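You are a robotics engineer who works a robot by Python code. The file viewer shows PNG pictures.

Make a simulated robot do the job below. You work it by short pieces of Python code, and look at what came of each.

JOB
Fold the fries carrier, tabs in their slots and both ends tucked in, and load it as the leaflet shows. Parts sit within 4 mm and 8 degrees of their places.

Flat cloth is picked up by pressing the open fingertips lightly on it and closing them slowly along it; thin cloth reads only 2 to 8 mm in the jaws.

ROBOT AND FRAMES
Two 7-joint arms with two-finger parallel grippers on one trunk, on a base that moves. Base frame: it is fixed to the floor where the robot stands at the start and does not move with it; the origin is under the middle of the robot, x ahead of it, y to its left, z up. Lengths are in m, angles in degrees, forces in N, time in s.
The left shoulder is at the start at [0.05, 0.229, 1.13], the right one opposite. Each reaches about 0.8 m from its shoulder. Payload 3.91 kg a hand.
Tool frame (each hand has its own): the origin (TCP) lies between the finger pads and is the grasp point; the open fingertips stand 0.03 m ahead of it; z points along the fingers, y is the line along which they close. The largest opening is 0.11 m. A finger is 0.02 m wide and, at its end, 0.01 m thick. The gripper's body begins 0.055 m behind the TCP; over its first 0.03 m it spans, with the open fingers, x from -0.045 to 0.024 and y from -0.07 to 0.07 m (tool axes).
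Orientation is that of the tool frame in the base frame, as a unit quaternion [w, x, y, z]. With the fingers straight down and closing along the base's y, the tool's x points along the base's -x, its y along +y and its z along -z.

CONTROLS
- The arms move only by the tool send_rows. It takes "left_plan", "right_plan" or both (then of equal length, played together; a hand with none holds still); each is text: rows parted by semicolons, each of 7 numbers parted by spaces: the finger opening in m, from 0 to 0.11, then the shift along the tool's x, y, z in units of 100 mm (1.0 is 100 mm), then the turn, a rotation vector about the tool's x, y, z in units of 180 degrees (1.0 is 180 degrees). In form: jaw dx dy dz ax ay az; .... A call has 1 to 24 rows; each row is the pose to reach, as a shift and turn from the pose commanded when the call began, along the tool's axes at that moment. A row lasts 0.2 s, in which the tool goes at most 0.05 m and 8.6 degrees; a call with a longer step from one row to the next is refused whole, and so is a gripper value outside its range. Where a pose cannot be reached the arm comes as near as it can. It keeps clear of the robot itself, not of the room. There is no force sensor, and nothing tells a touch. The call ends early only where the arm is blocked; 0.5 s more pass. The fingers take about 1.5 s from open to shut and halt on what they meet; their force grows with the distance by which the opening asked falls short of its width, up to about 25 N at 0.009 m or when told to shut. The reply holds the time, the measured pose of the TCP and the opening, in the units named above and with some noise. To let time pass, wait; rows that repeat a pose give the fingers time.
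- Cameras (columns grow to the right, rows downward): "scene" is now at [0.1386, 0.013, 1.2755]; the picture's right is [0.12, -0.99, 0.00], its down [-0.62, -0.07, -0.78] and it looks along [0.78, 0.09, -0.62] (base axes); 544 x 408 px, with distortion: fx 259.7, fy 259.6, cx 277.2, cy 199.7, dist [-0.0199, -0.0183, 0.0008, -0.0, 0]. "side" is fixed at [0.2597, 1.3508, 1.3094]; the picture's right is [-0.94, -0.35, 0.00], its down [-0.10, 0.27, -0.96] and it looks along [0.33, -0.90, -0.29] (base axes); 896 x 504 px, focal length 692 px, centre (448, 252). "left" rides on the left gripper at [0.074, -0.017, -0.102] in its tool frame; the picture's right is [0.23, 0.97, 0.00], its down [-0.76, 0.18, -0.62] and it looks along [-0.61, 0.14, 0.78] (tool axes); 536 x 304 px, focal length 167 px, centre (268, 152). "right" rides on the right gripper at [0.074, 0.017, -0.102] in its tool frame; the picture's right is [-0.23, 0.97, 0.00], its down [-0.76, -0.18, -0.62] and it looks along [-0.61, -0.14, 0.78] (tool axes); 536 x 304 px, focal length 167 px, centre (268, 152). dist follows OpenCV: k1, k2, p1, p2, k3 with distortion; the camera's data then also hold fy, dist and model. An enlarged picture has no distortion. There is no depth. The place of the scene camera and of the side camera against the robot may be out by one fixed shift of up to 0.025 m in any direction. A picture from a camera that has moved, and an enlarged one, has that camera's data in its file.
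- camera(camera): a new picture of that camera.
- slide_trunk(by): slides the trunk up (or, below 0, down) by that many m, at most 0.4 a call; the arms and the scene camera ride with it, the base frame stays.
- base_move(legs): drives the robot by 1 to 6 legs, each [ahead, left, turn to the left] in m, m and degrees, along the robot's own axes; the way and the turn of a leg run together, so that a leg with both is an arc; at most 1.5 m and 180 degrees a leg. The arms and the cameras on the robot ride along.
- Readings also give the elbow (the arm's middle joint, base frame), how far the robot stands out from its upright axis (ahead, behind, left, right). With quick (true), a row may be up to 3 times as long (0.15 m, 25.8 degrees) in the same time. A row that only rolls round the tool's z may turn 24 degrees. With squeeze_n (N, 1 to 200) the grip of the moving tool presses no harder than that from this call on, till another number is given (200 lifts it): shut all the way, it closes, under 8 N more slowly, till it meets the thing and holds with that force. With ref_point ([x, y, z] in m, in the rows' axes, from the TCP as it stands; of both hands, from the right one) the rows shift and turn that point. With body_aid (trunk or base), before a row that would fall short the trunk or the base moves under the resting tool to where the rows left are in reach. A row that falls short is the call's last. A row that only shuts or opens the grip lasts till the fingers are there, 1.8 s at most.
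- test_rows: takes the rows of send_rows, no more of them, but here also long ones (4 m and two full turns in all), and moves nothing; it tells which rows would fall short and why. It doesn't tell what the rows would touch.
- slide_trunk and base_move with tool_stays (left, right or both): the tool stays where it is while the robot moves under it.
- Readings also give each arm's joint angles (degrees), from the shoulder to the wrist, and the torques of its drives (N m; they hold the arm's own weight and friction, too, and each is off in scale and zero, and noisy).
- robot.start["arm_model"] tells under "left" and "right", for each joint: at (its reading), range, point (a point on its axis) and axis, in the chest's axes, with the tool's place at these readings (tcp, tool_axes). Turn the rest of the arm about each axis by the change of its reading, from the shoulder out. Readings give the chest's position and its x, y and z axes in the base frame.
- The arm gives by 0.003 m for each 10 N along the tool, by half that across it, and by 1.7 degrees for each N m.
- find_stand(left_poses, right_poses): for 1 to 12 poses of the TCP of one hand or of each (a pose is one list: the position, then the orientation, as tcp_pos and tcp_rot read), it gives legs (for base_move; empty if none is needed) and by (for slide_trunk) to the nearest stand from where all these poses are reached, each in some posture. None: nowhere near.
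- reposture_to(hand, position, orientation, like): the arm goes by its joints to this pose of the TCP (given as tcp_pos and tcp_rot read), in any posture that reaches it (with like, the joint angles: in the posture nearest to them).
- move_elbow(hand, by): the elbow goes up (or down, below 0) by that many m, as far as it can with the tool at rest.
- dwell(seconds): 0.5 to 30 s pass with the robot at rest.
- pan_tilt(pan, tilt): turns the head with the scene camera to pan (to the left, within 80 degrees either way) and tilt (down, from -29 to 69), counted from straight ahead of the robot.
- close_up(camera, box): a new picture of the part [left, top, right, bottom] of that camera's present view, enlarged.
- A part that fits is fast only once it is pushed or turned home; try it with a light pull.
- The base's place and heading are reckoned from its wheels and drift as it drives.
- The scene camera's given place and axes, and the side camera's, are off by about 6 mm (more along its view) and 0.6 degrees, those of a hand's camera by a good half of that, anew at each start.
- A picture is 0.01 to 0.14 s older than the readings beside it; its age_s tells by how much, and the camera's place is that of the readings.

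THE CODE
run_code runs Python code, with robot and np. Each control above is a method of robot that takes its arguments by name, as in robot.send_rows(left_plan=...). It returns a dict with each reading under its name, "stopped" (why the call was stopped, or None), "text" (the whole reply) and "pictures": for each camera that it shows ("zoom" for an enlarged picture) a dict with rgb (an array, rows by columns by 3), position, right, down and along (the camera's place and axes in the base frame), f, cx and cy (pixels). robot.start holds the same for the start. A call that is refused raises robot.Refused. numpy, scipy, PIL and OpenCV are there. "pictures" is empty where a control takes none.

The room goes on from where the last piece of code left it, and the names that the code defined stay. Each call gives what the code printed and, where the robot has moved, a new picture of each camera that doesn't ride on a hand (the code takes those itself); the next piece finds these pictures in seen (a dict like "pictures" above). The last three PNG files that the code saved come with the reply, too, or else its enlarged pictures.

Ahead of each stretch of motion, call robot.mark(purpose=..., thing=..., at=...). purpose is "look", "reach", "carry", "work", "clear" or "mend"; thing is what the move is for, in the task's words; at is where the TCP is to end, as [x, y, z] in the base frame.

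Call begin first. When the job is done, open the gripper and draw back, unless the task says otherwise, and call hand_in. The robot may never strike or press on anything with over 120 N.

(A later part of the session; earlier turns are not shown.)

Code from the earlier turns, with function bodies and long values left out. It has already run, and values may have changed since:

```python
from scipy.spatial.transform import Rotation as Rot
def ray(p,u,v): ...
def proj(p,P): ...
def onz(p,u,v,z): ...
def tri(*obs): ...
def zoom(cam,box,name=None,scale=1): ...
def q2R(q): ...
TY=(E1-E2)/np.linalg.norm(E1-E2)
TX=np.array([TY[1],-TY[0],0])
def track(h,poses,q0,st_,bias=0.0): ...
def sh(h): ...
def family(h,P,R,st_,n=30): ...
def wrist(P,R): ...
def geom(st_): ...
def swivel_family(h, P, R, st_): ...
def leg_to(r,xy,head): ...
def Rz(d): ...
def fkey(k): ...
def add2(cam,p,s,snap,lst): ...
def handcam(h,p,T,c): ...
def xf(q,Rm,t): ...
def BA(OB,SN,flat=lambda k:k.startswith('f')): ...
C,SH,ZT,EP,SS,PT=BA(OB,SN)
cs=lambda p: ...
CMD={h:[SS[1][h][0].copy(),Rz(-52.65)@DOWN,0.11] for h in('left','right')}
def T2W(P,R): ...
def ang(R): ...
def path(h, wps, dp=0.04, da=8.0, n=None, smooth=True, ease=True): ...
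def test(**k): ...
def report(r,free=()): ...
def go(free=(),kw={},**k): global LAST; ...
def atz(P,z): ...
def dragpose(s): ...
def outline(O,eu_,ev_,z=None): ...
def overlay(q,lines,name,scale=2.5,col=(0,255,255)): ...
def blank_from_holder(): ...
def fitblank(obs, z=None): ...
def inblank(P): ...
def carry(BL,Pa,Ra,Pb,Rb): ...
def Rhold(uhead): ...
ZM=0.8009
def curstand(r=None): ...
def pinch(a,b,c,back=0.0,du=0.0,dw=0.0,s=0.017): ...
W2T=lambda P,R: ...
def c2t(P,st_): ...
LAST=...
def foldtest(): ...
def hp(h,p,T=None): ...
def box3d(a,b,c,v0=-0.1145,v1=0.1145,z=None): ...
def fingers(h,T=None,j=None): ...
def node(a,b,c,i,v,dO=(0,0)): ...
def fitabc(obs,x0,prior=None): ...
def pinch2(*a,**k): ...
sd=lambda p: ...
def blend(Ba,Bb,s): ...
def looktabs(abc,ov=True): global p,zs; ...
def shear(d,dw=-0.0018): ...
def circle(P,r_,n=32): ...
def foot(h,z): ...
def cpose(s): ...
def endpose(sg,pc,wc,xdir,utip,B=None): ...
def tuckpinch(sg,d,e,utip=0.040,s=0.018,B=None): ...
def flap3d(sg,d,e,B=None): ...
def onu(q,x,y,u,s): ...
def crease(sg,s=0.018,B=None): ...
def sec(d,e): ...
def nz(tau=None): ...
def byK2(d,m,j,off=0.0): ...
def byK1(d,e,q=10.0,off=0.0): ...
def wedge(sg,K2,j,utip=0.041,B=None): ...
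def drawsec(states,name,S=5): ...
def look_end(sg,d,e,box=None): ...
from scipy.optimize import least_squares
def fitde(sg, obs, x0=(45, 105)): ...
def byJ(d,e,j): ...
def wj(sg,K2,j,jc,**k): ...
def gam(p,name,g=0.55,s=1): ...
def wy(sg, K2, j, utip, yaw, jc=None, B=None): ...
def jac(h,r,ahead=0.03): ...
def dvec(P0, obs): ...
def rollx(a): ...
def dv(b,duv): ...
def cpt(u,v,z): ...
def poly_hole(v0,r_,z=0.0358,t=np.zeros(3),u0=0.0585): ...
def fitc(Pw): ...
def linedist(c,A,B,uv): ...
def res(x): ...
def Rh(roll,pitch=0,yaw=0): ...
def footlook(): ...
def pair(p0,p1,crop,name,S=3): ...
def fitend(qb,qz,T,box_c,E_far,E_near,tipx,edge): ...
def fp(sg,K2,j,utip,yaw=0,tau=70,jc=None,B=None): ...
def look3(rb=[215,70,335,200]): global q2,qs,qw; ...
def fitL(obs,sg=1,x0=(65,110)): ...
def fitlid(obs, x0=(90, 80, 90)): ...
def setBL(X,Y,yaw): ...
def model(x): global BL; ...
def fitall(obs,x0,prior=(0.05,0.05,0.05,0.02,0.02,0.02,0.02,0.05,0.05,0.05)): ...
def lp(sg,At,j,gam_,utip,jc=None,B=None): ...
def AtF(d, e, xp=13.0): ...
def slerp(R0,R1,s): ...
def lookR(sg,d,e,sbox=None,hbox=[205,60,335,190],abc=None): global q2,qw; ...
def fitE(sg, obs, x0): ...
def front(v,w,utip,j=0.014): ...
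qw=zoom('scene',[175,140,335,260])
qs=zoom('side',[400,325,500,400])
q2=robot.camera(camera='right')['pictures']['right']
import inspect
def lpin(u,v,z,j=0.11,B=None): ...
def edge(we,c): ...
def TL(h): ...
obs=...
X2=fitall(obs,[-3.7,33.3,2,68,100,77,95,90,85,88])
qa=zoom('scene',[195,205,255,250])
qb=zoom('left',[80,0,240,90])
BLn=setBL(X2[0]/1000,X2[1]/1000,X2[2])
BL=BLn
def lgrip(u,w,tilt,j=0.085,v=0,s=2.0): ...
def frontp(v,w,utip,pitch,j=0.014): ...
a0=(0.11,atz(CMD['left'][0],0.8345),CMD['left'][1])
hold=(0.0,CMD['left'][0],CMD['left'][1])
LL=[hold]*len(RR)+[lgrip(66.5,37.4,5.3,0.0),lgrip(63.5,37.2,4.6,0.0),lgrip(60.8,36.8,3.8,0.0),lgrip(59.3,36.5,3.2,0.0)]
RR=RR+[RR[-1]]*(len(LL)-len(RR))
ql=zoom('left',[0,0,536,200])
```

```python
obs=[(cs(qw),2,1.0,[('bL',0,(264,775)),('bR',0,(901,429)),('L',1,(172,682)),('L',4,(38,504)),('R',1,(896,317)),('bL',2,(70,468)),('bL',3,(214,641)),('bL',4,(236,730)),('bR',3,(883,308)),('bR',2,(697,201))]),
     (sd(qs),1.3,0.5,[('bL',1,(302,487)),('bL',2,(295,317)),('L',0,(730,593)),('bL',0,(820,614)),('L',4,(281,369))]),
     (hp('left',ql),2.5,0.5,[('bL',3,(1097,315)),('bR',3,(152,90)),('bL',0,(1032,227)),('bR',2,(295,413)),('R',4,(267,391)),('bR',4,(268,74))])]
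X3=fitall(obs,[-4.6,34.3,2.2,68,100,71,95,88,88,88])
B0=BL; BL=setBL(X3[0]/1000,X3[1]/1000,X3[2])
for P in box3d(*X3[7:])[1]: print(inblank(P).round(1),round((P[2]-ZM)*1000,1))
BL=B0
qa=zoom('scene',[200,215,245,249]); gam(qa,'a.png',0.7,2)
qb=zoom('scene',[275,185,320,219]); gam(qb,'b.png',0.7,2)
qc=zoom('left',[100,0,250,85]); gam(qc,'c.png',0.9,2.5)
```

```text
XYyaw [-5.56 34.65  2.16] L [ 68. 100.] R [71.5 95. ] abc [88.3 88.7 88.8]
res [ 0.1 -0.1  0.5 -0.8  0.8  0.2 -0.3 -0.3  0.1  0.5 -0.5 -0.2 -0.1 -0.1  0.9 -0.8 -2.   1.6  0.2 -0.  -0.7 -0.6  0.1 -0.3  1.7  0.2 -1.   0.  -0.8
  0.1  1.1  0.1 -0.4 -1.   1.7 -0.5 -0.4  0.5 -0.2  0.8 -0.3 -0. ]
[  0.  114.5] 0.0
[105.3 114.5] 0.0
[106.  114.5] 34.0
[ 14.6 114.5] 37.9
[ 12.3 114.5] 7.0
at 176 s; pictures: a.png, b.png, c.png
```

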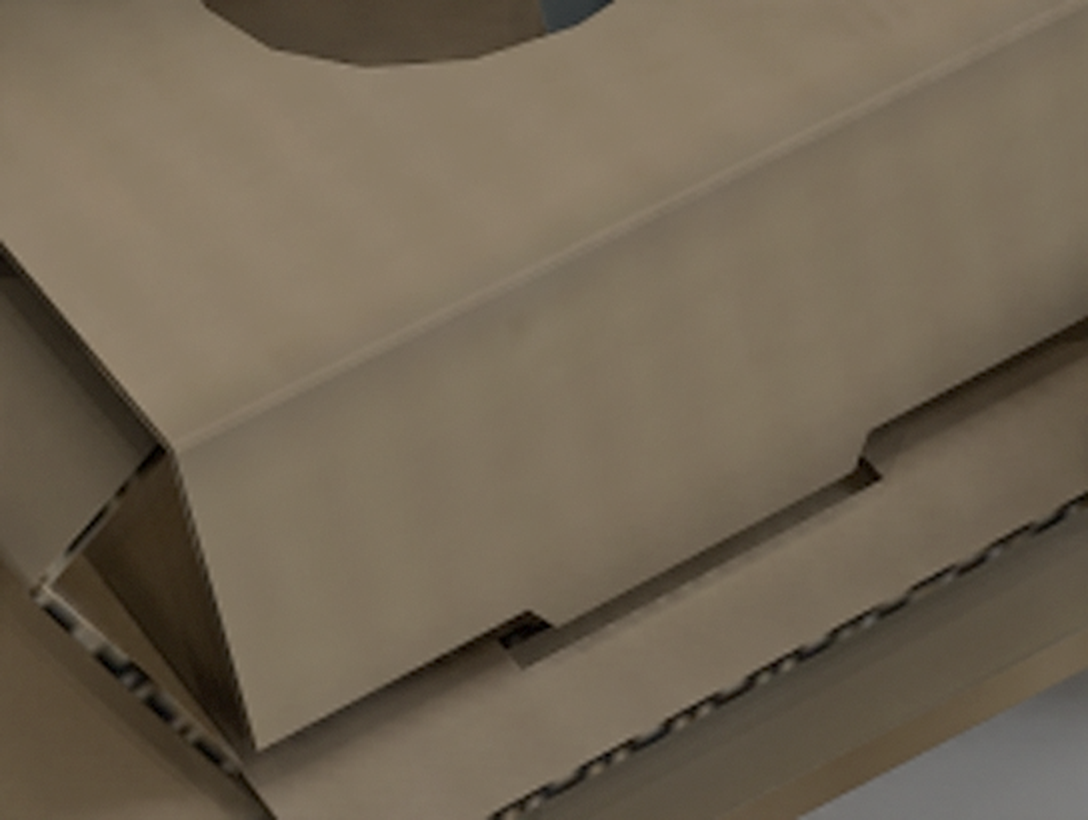

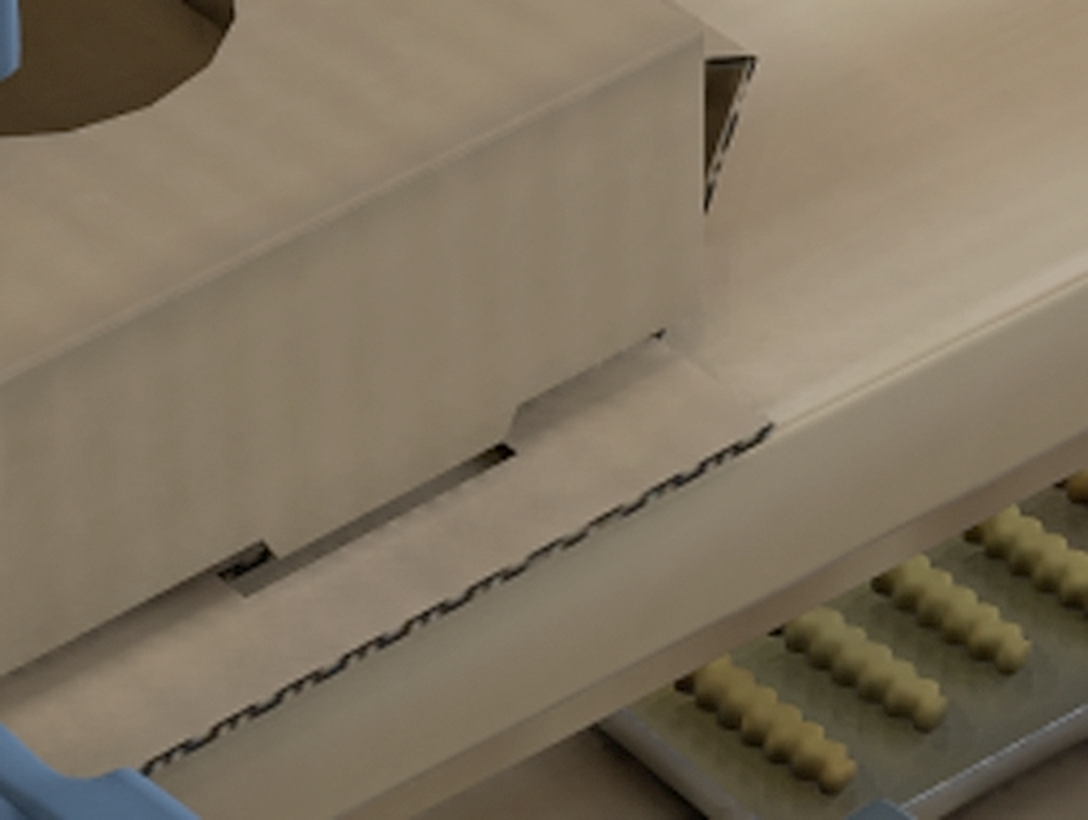

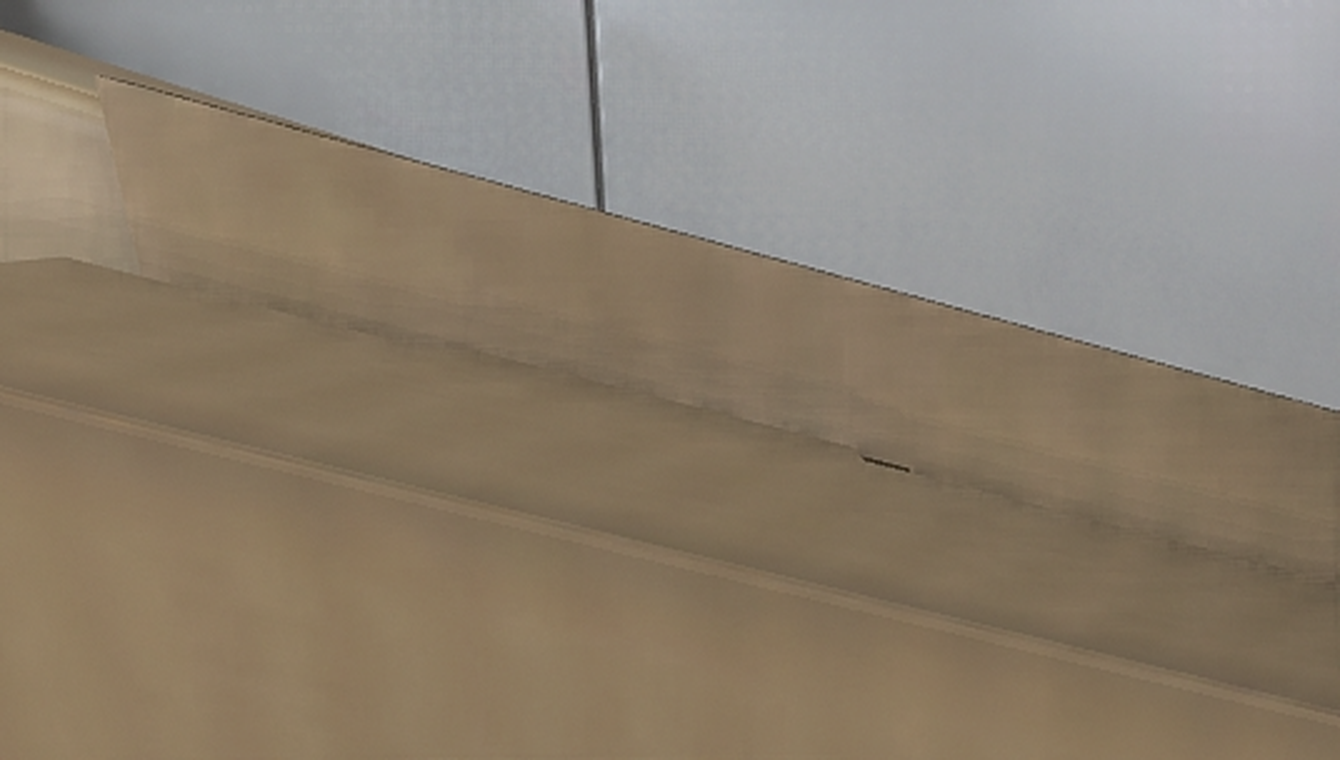

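```python
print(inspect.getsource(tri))
cB,cC=cs(qb),hp('left',qc)
def tri2(c1,p1,c2,p2):
    def res(X): return np.concatenate([proj(c1,X[None])[0]-p1,proj(c2,X[None])[0]-p2])
    s=least_squares(res,atz(BL[0],0.805)); return s.x,s.fun
T_,f1=tri2(cB,np.array((278,558))/2,cC,np.array((862,456))/2.5)
S_,f2=tri2(cB,np.array((245,596))/2,cC,np.array((910,470))/2.5)
print('tab',inblank(T_),(T_[2]-ZT)*1000,f1); print('slot',inblank(S_),(S_[2]-ZT)*1000,f2)
for uv in ((245,596),(514,453),(220,573)): print(inblank(onz(cB,np.array(uv)/2,ZT)))
```

```text
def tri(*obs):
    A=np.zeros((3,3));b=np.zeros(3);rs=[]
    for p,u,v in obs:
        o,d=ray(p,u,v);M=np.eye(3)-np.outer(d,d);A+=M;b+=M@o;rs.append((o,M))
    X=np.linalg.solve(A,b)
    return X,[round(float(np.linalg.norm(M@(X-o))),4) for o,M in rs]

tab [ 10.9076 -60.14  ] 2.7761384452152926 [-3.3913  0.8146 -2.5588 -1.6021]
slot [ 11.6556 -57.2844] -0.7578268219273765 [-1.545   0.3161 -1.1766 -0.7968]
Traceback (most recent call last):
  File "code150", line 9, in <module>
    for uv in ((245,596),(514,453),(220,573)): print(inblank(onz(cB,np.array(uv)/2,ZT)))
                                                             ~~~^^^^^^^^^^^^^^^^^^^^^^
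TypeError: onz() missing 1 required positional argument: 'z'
at 176 s; pictures: none, as the robot has not moved
```

```python
LL=[lgrip(59.5,35.7,2.2,0.0),lgrip(59.6,34.7,1.0,0.0),lgrip(59.6,33.7,0,0.0),lgrip(59.5,32.3,-0.5,0.0),lgrip(59.4,31.0,-0.8,0.0)]
robot.mark(purpose='mend',thing='fries carrier: press the tabs into their slots',at=[float(x) for x in LL[-1][1]])
r=go(left=LL)
qa=zoom('scene',[200,215,245,249]); gam(qa,'a.png',0.7,2)
qb=zoom('scene',[275,185,320,219]); gam(qb,'b.png',0.7,2)
qs=zoom('side',[400,325,500,400]); gam(qs,'c.png',0.5,1.3)
```

```text
left at [0.0542 0.0367 0.8384] err mm [-0.6  0.2  4.5] deg [ 0.02  0.34 -0.21] open 0.0928 q [107.8, 25.0, -114.9, 81.3, 108.7, -76.2, 95.7] tq [16.22, -0.8, 6.28, -0.05, 0.44, 0.2, 0.13]
right at [-0.0252  0.0368  0.8134] err mm [-0.1  1.3  4.4] deg [-0.22 -0.96 -0.05] open 0.0136 q [70.5, 25.9, -104.5, 109.9, 145.7, 44.6, -73.4] tq [8.04, 1.17, 1.34, 2.18, 0.71, -0.35, -0.13]
t 177.5 chest [0.1643, 0.662, 1.0111] stopped None ["left joints allow a turn about the tool's z of: [270.0, -90.0]"]
at 177 s; pictures: scene, side, a.png, b.png, c.png
```

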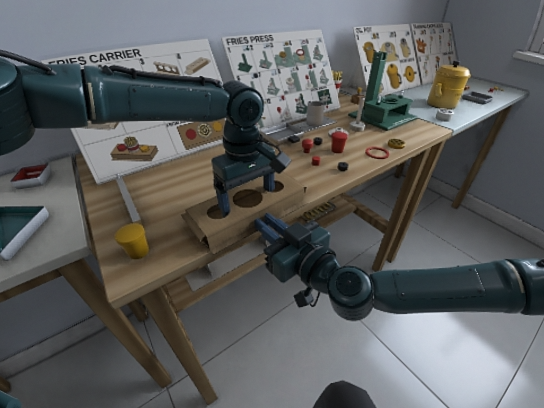

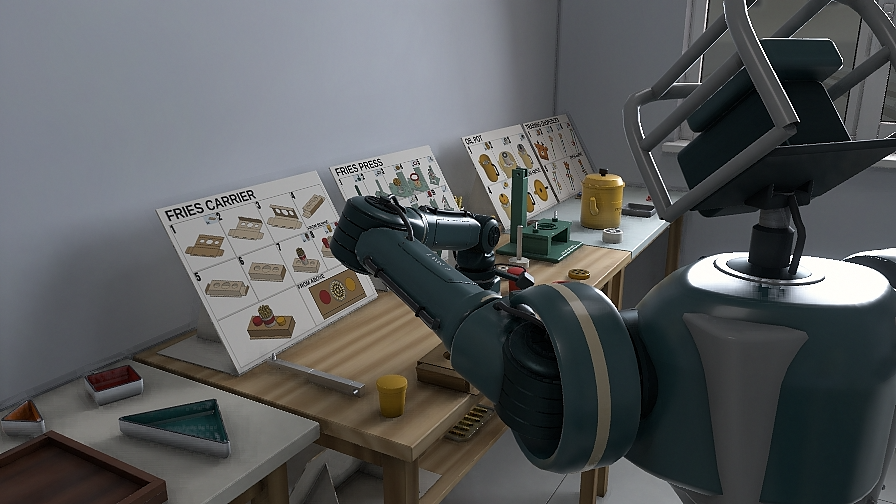

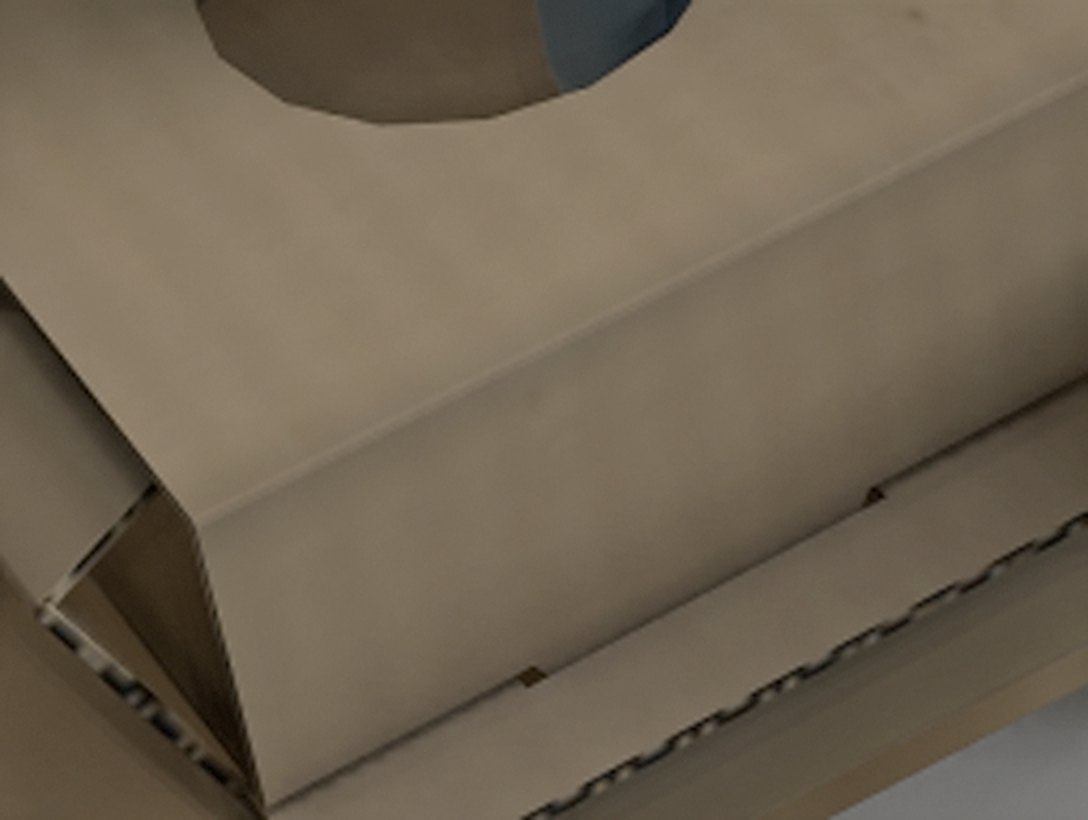

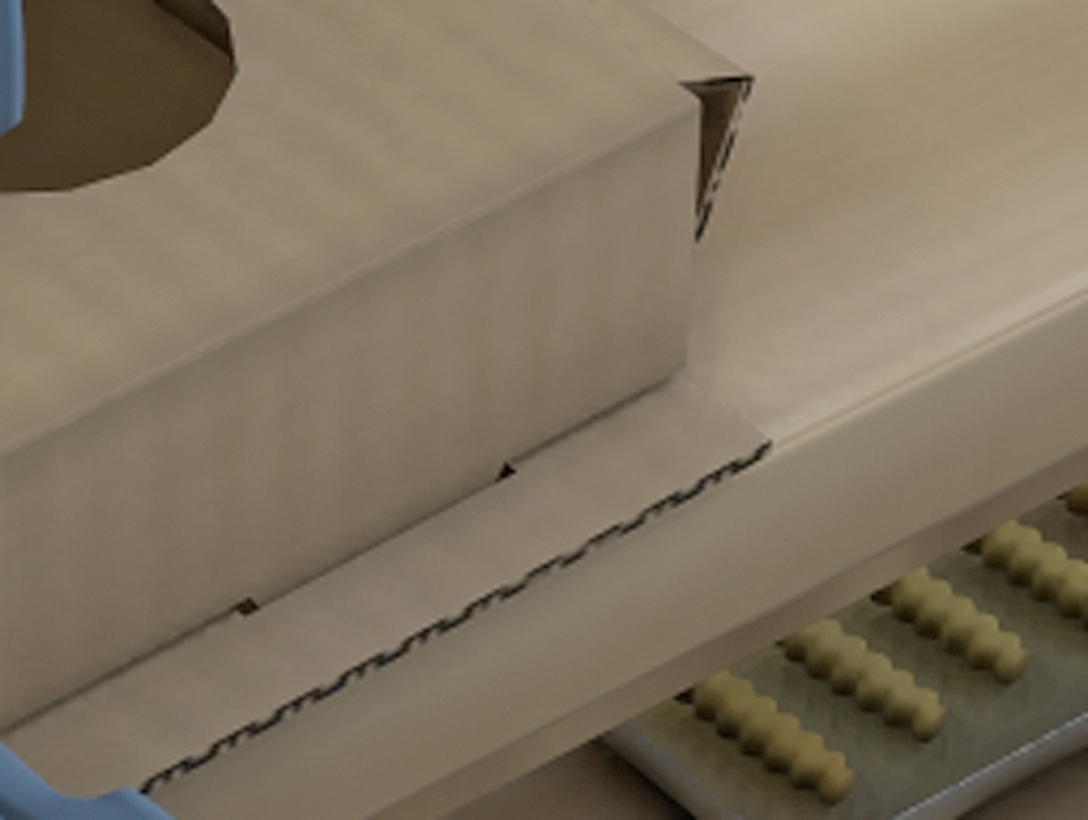

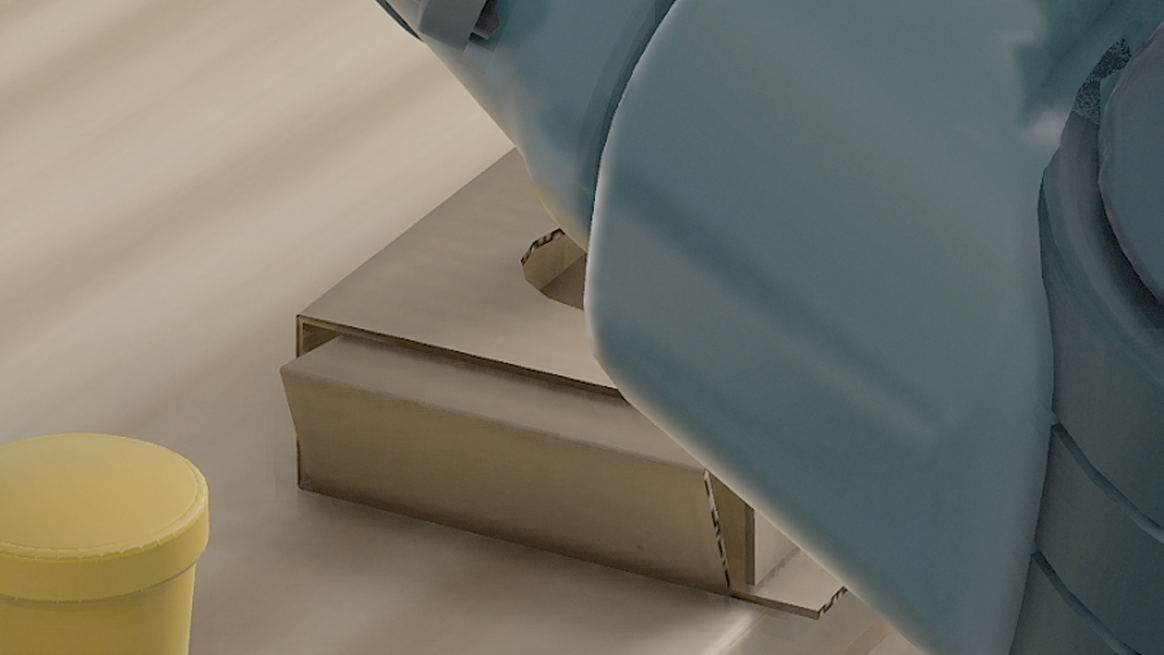

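```python
qs2=zoom('side',[455,375,480,400]); gam(qs2,'c.png',0.5,1.6)
print(qs2['rgb'].shape)
cS=sd(qs2)
BL=setBL(X3[0]/1000,X3[1]/1000,X3[2]); XS=X3
P0=atz(BL[0],ZT)+0.1145*BL[2]+0.0139*BL[1]
print(proj(cS,np.array([P0,P0+[0,0,0.001],P0+[0,0,0.01]]))*1.6)
q2=zoom('right',[130,30,430,270]); gam(q2,'a.png',0.6,2.5)
ql=zoom('left',[0,0,536,200]); gam(ql,'b.png',0.8,2.5)
```

```text
(504, 896, 3)
[[749.748  539.7391]
 [749.9465 524.8902]
 [751.738  390.8953]]
at 177 s; pictures: c.png, a.png, b.png
```

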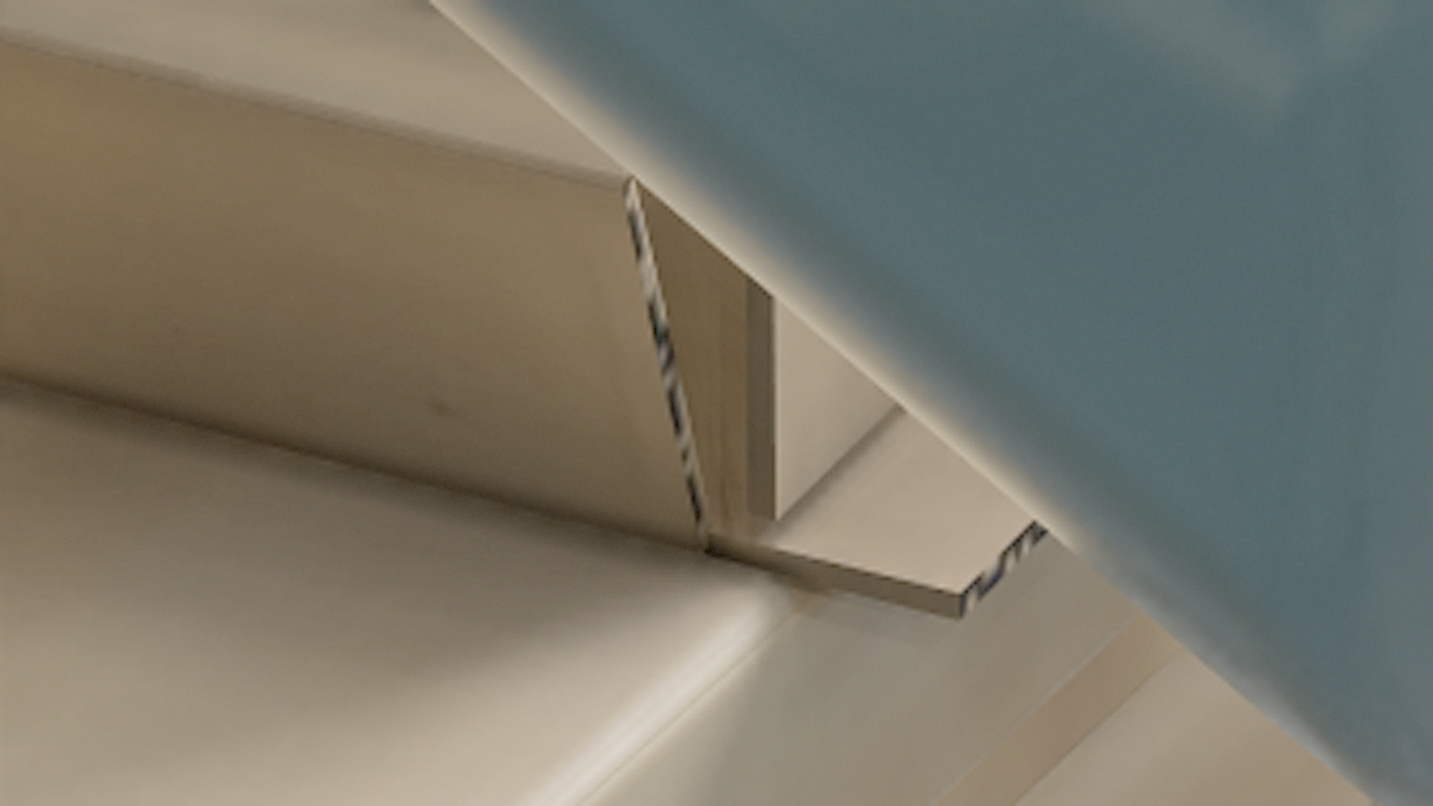

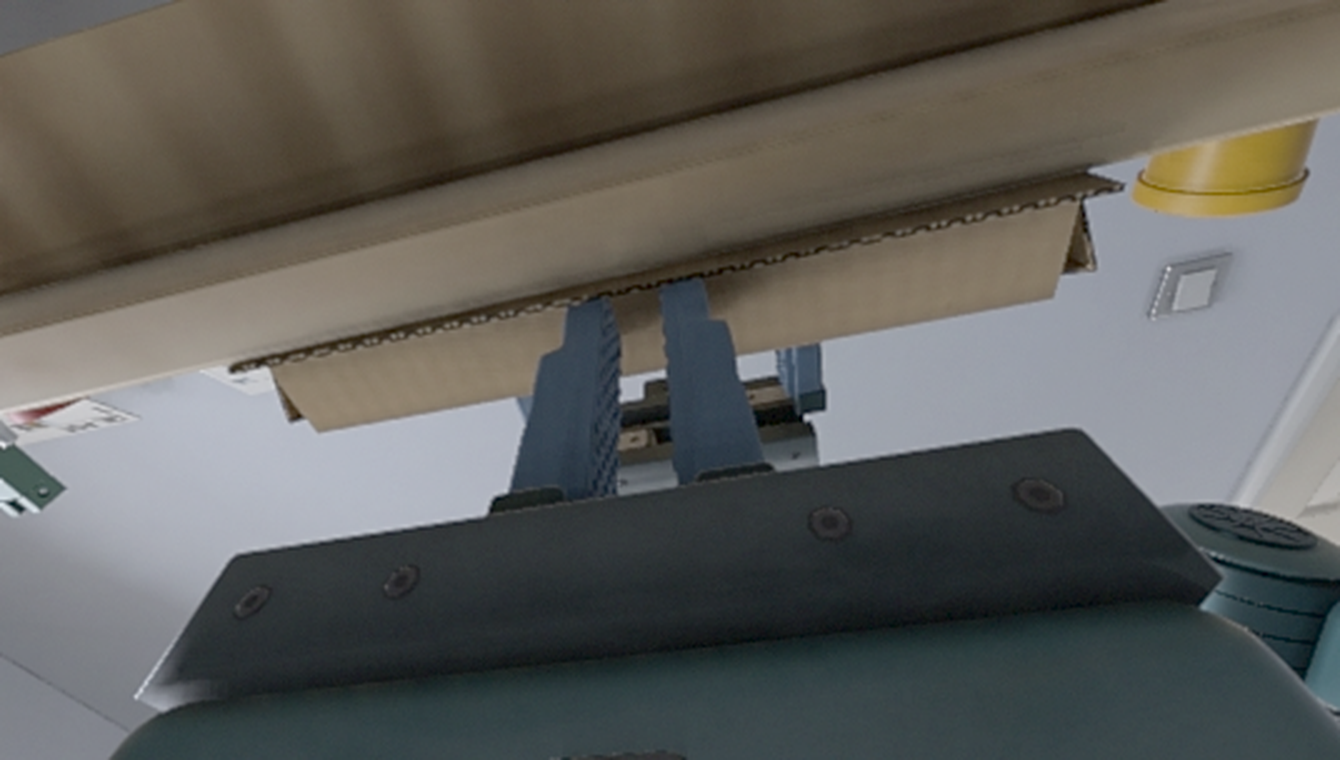

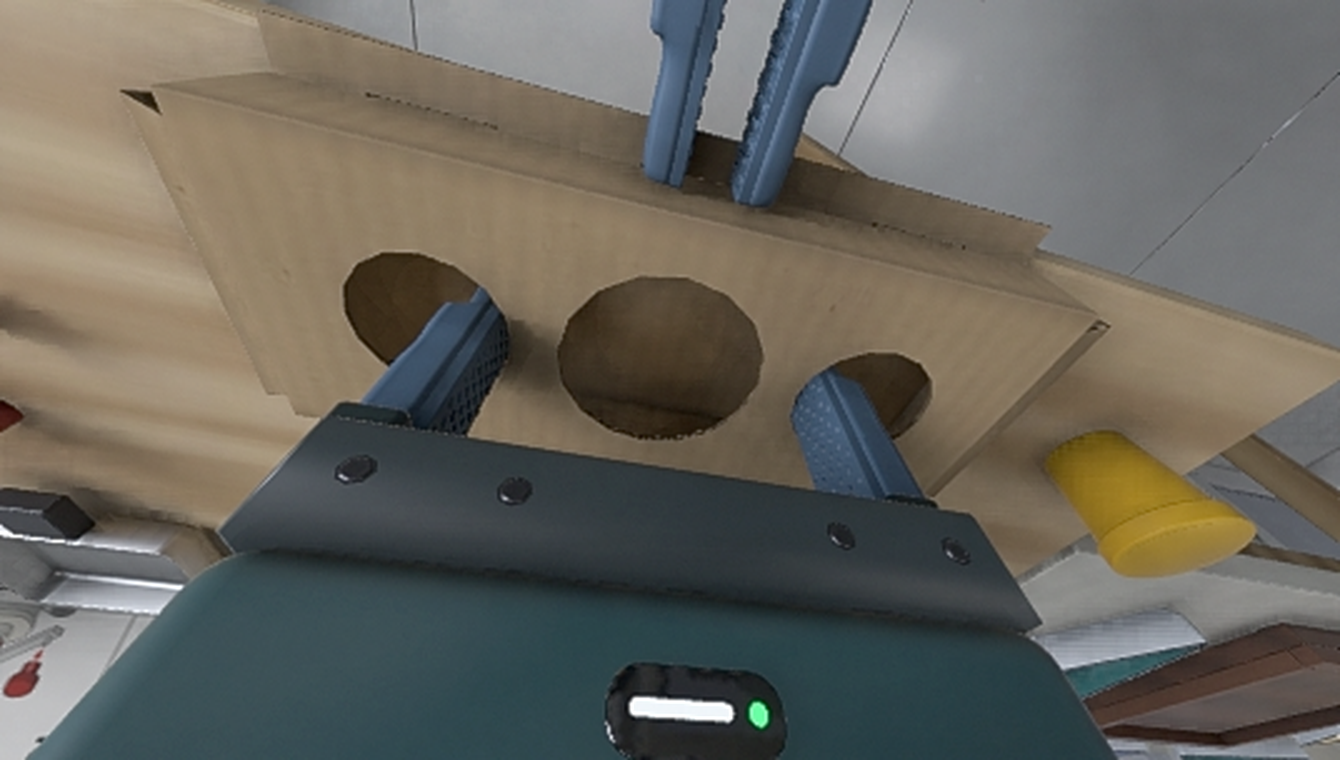

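```python
def onu(c,uv,u):
    o,d=ray(c,*uv); O,e_u,e_v=BL; t=((O+u*e_u-o)@e_u)/(d@e_u); P=o+t*d; return np.r_[inblank(P),(P[2]-ZT)*1000]
def onv(c,uv,v):
    o,d=ray(c,*uv); O,e_u,e_v=BL; t=((O+v*e_v-o)@e_v)/(d@e_v); P=o+t*d; return np.r_[inblank(P),(P[2]-ZT)*1000]
for uv in ((263,541),(278,558),(510,438),(518,406)): print(onu(cB,np.array(uv)/2,0.0112).round(2))
print('side')
c1=sd(qs)
for uv in ((297,315),(620,389),(300,487),(730,595),(819,617),(819,610),(755,585)): print(uv,onv(c1,np.array(uv)/1.3,0.1145).round(2))
for uv in ((776,519),(776,545),(961,594),(961,617)): print(uv,onv(cS,np.array(uv)/1.6,0.1145).round(2))
qs3=zoom('side',[420,352,460,377]); gam(qs3,'c.png',0.5,1.6)
```

```text
[ 11.2  -58.84   6.44]
[ 11.2  -60.75   3.35]
[ 11.2  -89.81   2.98]
[ 11.2  -90.61   6.52]
side
(297, 315) [105.64 114.5   33.55]
(620, 389) [ 39.38 114.5   33.91]
(300, 487) [105.37 114.5   -1.12]
(730, 595) [ 17.16 114.5   -1.3 ]
(819, 617) [ -0.33 114.5   -1.26]
(819, 610) [ -0.31 114.5    0.11]
(755, 585) [ 12.26 114.5    1.89]
(776, 519) [ 12.16 114.5    1.83]
(776, 545) [ 12.13 114.5    0.08]
(961, 594) [ -0.25 114.5   -0.12]
(961, 617) [ -0.28 114.5   -1.65]
at 177 s; pictures: c.png
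```

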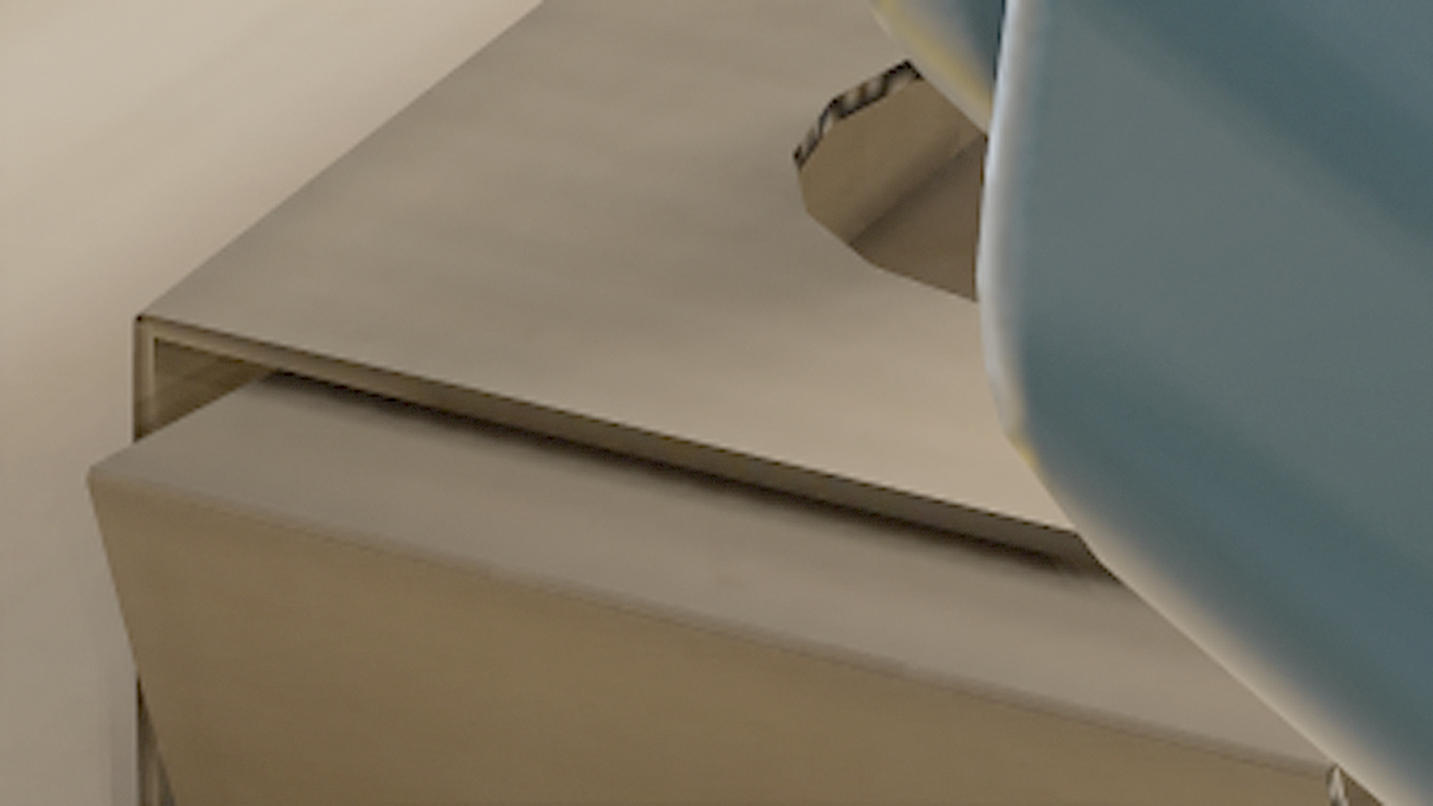

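```python
for uv in ((140,316),(600,422),(1078,532)): print(uv,onv(sd(qs3),np.array(uv)/1.6,0.1145).round(2))
G0=inblank(CMD['left'][0]); print(G0)
LL=[lgrip(G0[0],29.5,-1.0,0.0,v=G0[1]),lgrip(G0[0],28.0,-1.3,0.0,v=G0[1])]
r=go(left=LL)
qs4=zoom('side',[455,375,480,400]); gam(qs4,'c.png',0.5,1.6)
```

```text
(140, 316) [105.38 114.5   33.56]
(600, 422) [ 72.73 114.5   33.69]
(1078, 532) [ 39.7  114.5   33.83]
[60.3487 -0.3794]
left at [0.0541 0.0367 0.8383] err mm [-0.7  0.1  7.4] deg [ 0.07  0.16 -0.17] open 0.0928 q [107.9, 24.9, -115.1, 81.6, 108.1, -76.0, 96.2] tq [11.94, -1.21, 4.48, -0.37, 0.31, 0.33, 0.03]
right at [-0.0253  0.0368  0.8134] err mm [-0.2  1.3  4.4] deg [-0.13 -1.04  0.04] open 0.0136 q [70.5, 25.9, -104.5, 109.9, 145.7, 44.6, -73.4] tq [8.0, 0.67, 1.66, 1.92, 0.58, -0.32, -0.09]
t 178.0 chest [0.1641, 0.6622, 1.011] stopped None ["left joints allow a turn about the tool's z of: [270.0, -80.0]"]
at 178 s; pictures: scene, side, c.png
```

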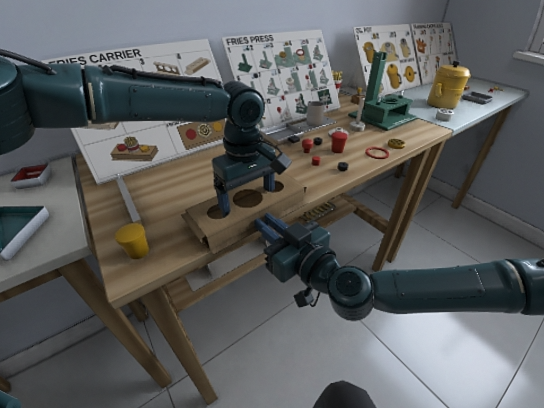

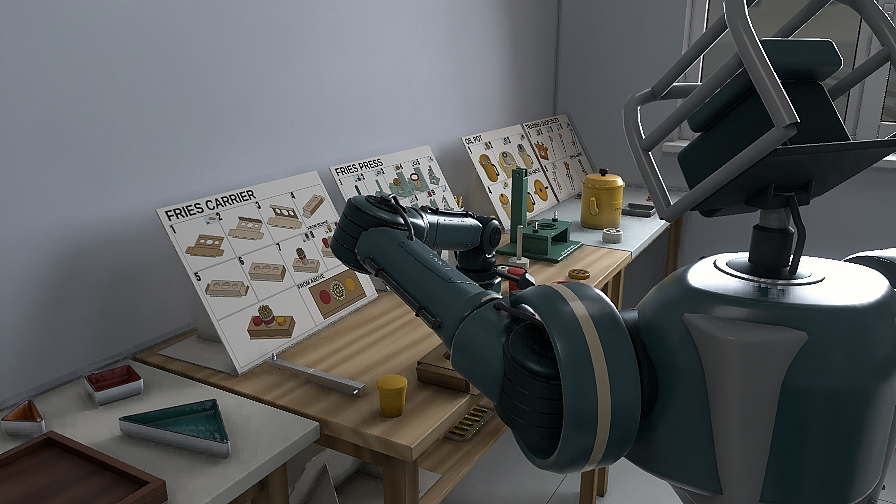

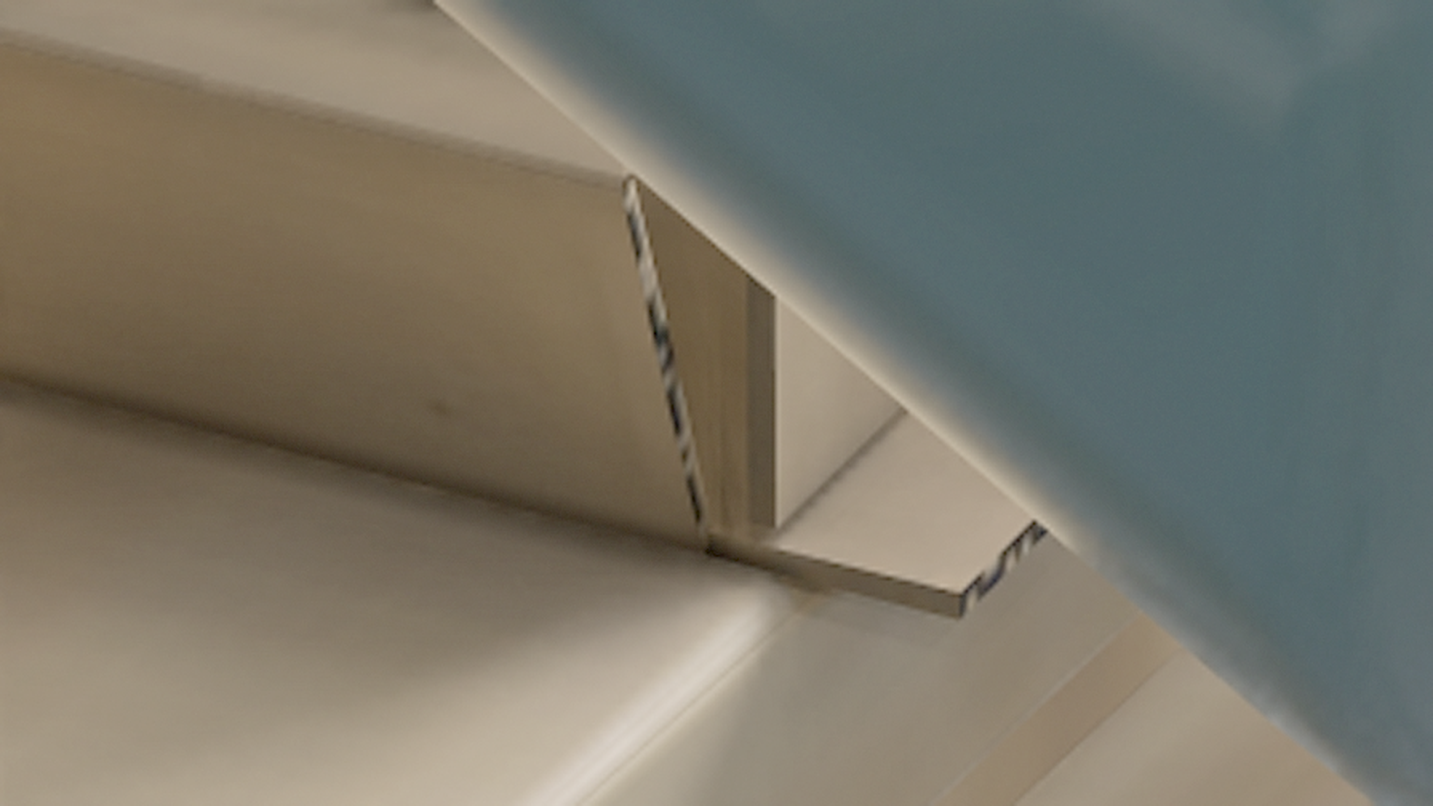

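```python
def sidep(sg,p,utip,w=32.5,yaw=10,j=0.0):
    O,e_u,e_v=BL; R=Rz(-sg*yaw)@front(0,0,0)[2]
    K=atz(O,ZM)+(sg*(114.5-p)*e_v+utip*e_u+np.array([0,0,w]))/1000
    return (j,K-R@np.array([0,-sg*(j/2+0.01),0.03]),R)
RR=path('right',[frontp(-2,8,5,4,0.010),sidep(-1,5,1,31,7),sidep(-1,-19,6,32.5,10),sidep(-1,-19,34)],dp=0.028)
RR+=[sidep(-1,-13,38),sidep(-1,-7,38),sidep(-1,-2,38),sidep(-1,2,38),sidep(-1,4.5,38)]
LL=[lgrip(G0[0],30.5,-0.9,0.0,v=G0[1]),lgrip(G0[0],33.0,-0.4,0.0,v=G0[1])]
LL+= [LL[-1]]*(len(RR)-len(LL))
for j,P,R in RR: 
    K=P+R@np.array([0,0.01,0.03]); print(inblank(K).round(1),round((K[2]-ZM)*1000,1),j)
print(test(left=LL,right=RR))
C0=CMD['right']; CMD['right']=[RR[-1][1],RR[-1][2],0.0]
R2=path('right',[sidep(-1,-10,34),sidep(-1,-8,0),sidep(1,5,0,yaw=8),sidep(1,-21,5),sidep(1,-21,34),sidep(1,4.5,38)],dp=0.04); CMD['right']=C0
print(test(right=[RR[-1]]+R2))
```

```text
[5.7 8. ] 18.0 0.01
[  4.7 -17.6] 20.8 0.007816091954022988
[  3.7 -44.7] 23.8 0.005517241379310345
[  2.6 -70.3] 26.7 0.003333333333333334
[  1.6 -96. ] 29.5 0.0011494252873563218
[   3.6 -122.1] 31.8 0.0
[  20.  -133.5] 32.5 0.0
[  34.  -133.5] 32.5 0.0
[  38.  -127.5] 32.5 0.0
[  38.  -121.5] 32.5 0.0
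[  38.  -116.5] 32.5 0.0
[  38.  -112.5] 32.5 0.0
[  38. -110.] 32.5 0.0
every row is in reach
every row is in reach
at 178 s; pictures: scene, side
```

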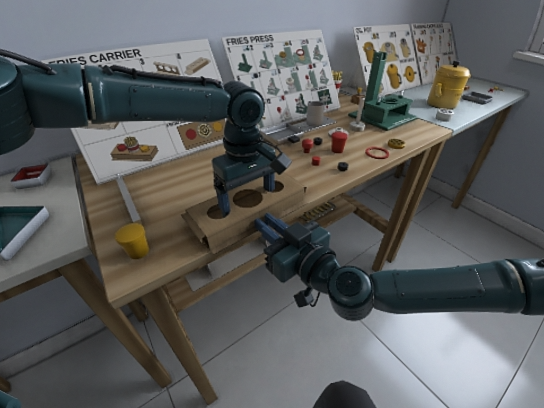

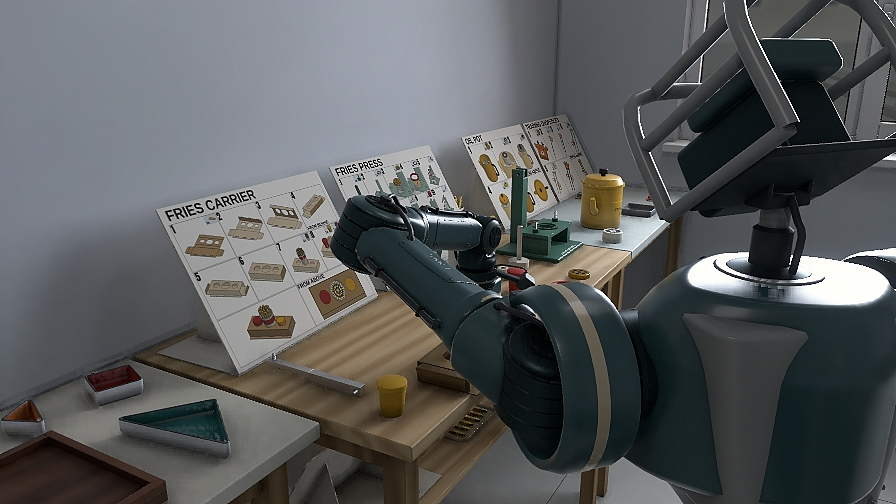

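```python
RR=RR[:5]+[sidep(-1,-7,1.5,31.5,8.5),sidep(-1,-19,5),sidep(-1,-21,20),sidep(-1,-18,34)]+RR[8:]
LL=LL[:2]+[LL[1]]*(len(RR)-2)
robot.mark(purpose='work',thing='fries carrier: push the right end flap home',at=[float(x) for x in RR[-1][1]])
r=go(left=LL,right=RR)
q2=zoom('right',[200,40,360,160]); gam(q2,'a.png',0.6,2.5)
qb=zoom('scene',[265,160,345,220]); gam(qb,'b.png',0.7,2)
qs4=zoom('side',[455,375,480,400]); gam(qs4,'c.png',0.5,1.6)
```

```text
left at [0.054  0.0373 0.8359] err mm [-0.8  0.7  0. ] deg [-0.18 -0.19 -0.4 ] open 0.0928 q [107.9, 25.3, -114.8, 81.8, 108.4, -76.2, 95.8] tq [17.13, 0.05, 6.99, -1.49, 0.23, 0.42, 0.15]
right at [ 0.0101 -0.0916  0.8337] err mm [ 0.8 -1.6  0.3] deg [-0.11  0.14 -0.21] open 0.0 q [65.5, 33.2, -87.2, 87.6, 74.9, 11.2, -5.1] tq [12.54, -1.1, 5.39, 5.43, -0.22, 0.53, -0.13]
t 181.2 chest [0.1646, 0.6615, 1.0106] stopped None ["left joints allow a turn about the tool's z of: [270.0, -90.0]", "right joints allow a turn about the tool's z of: [180.0, -300.0]"]
at 181 s; pictures: scene, side, a.png, b.png, c.png
```

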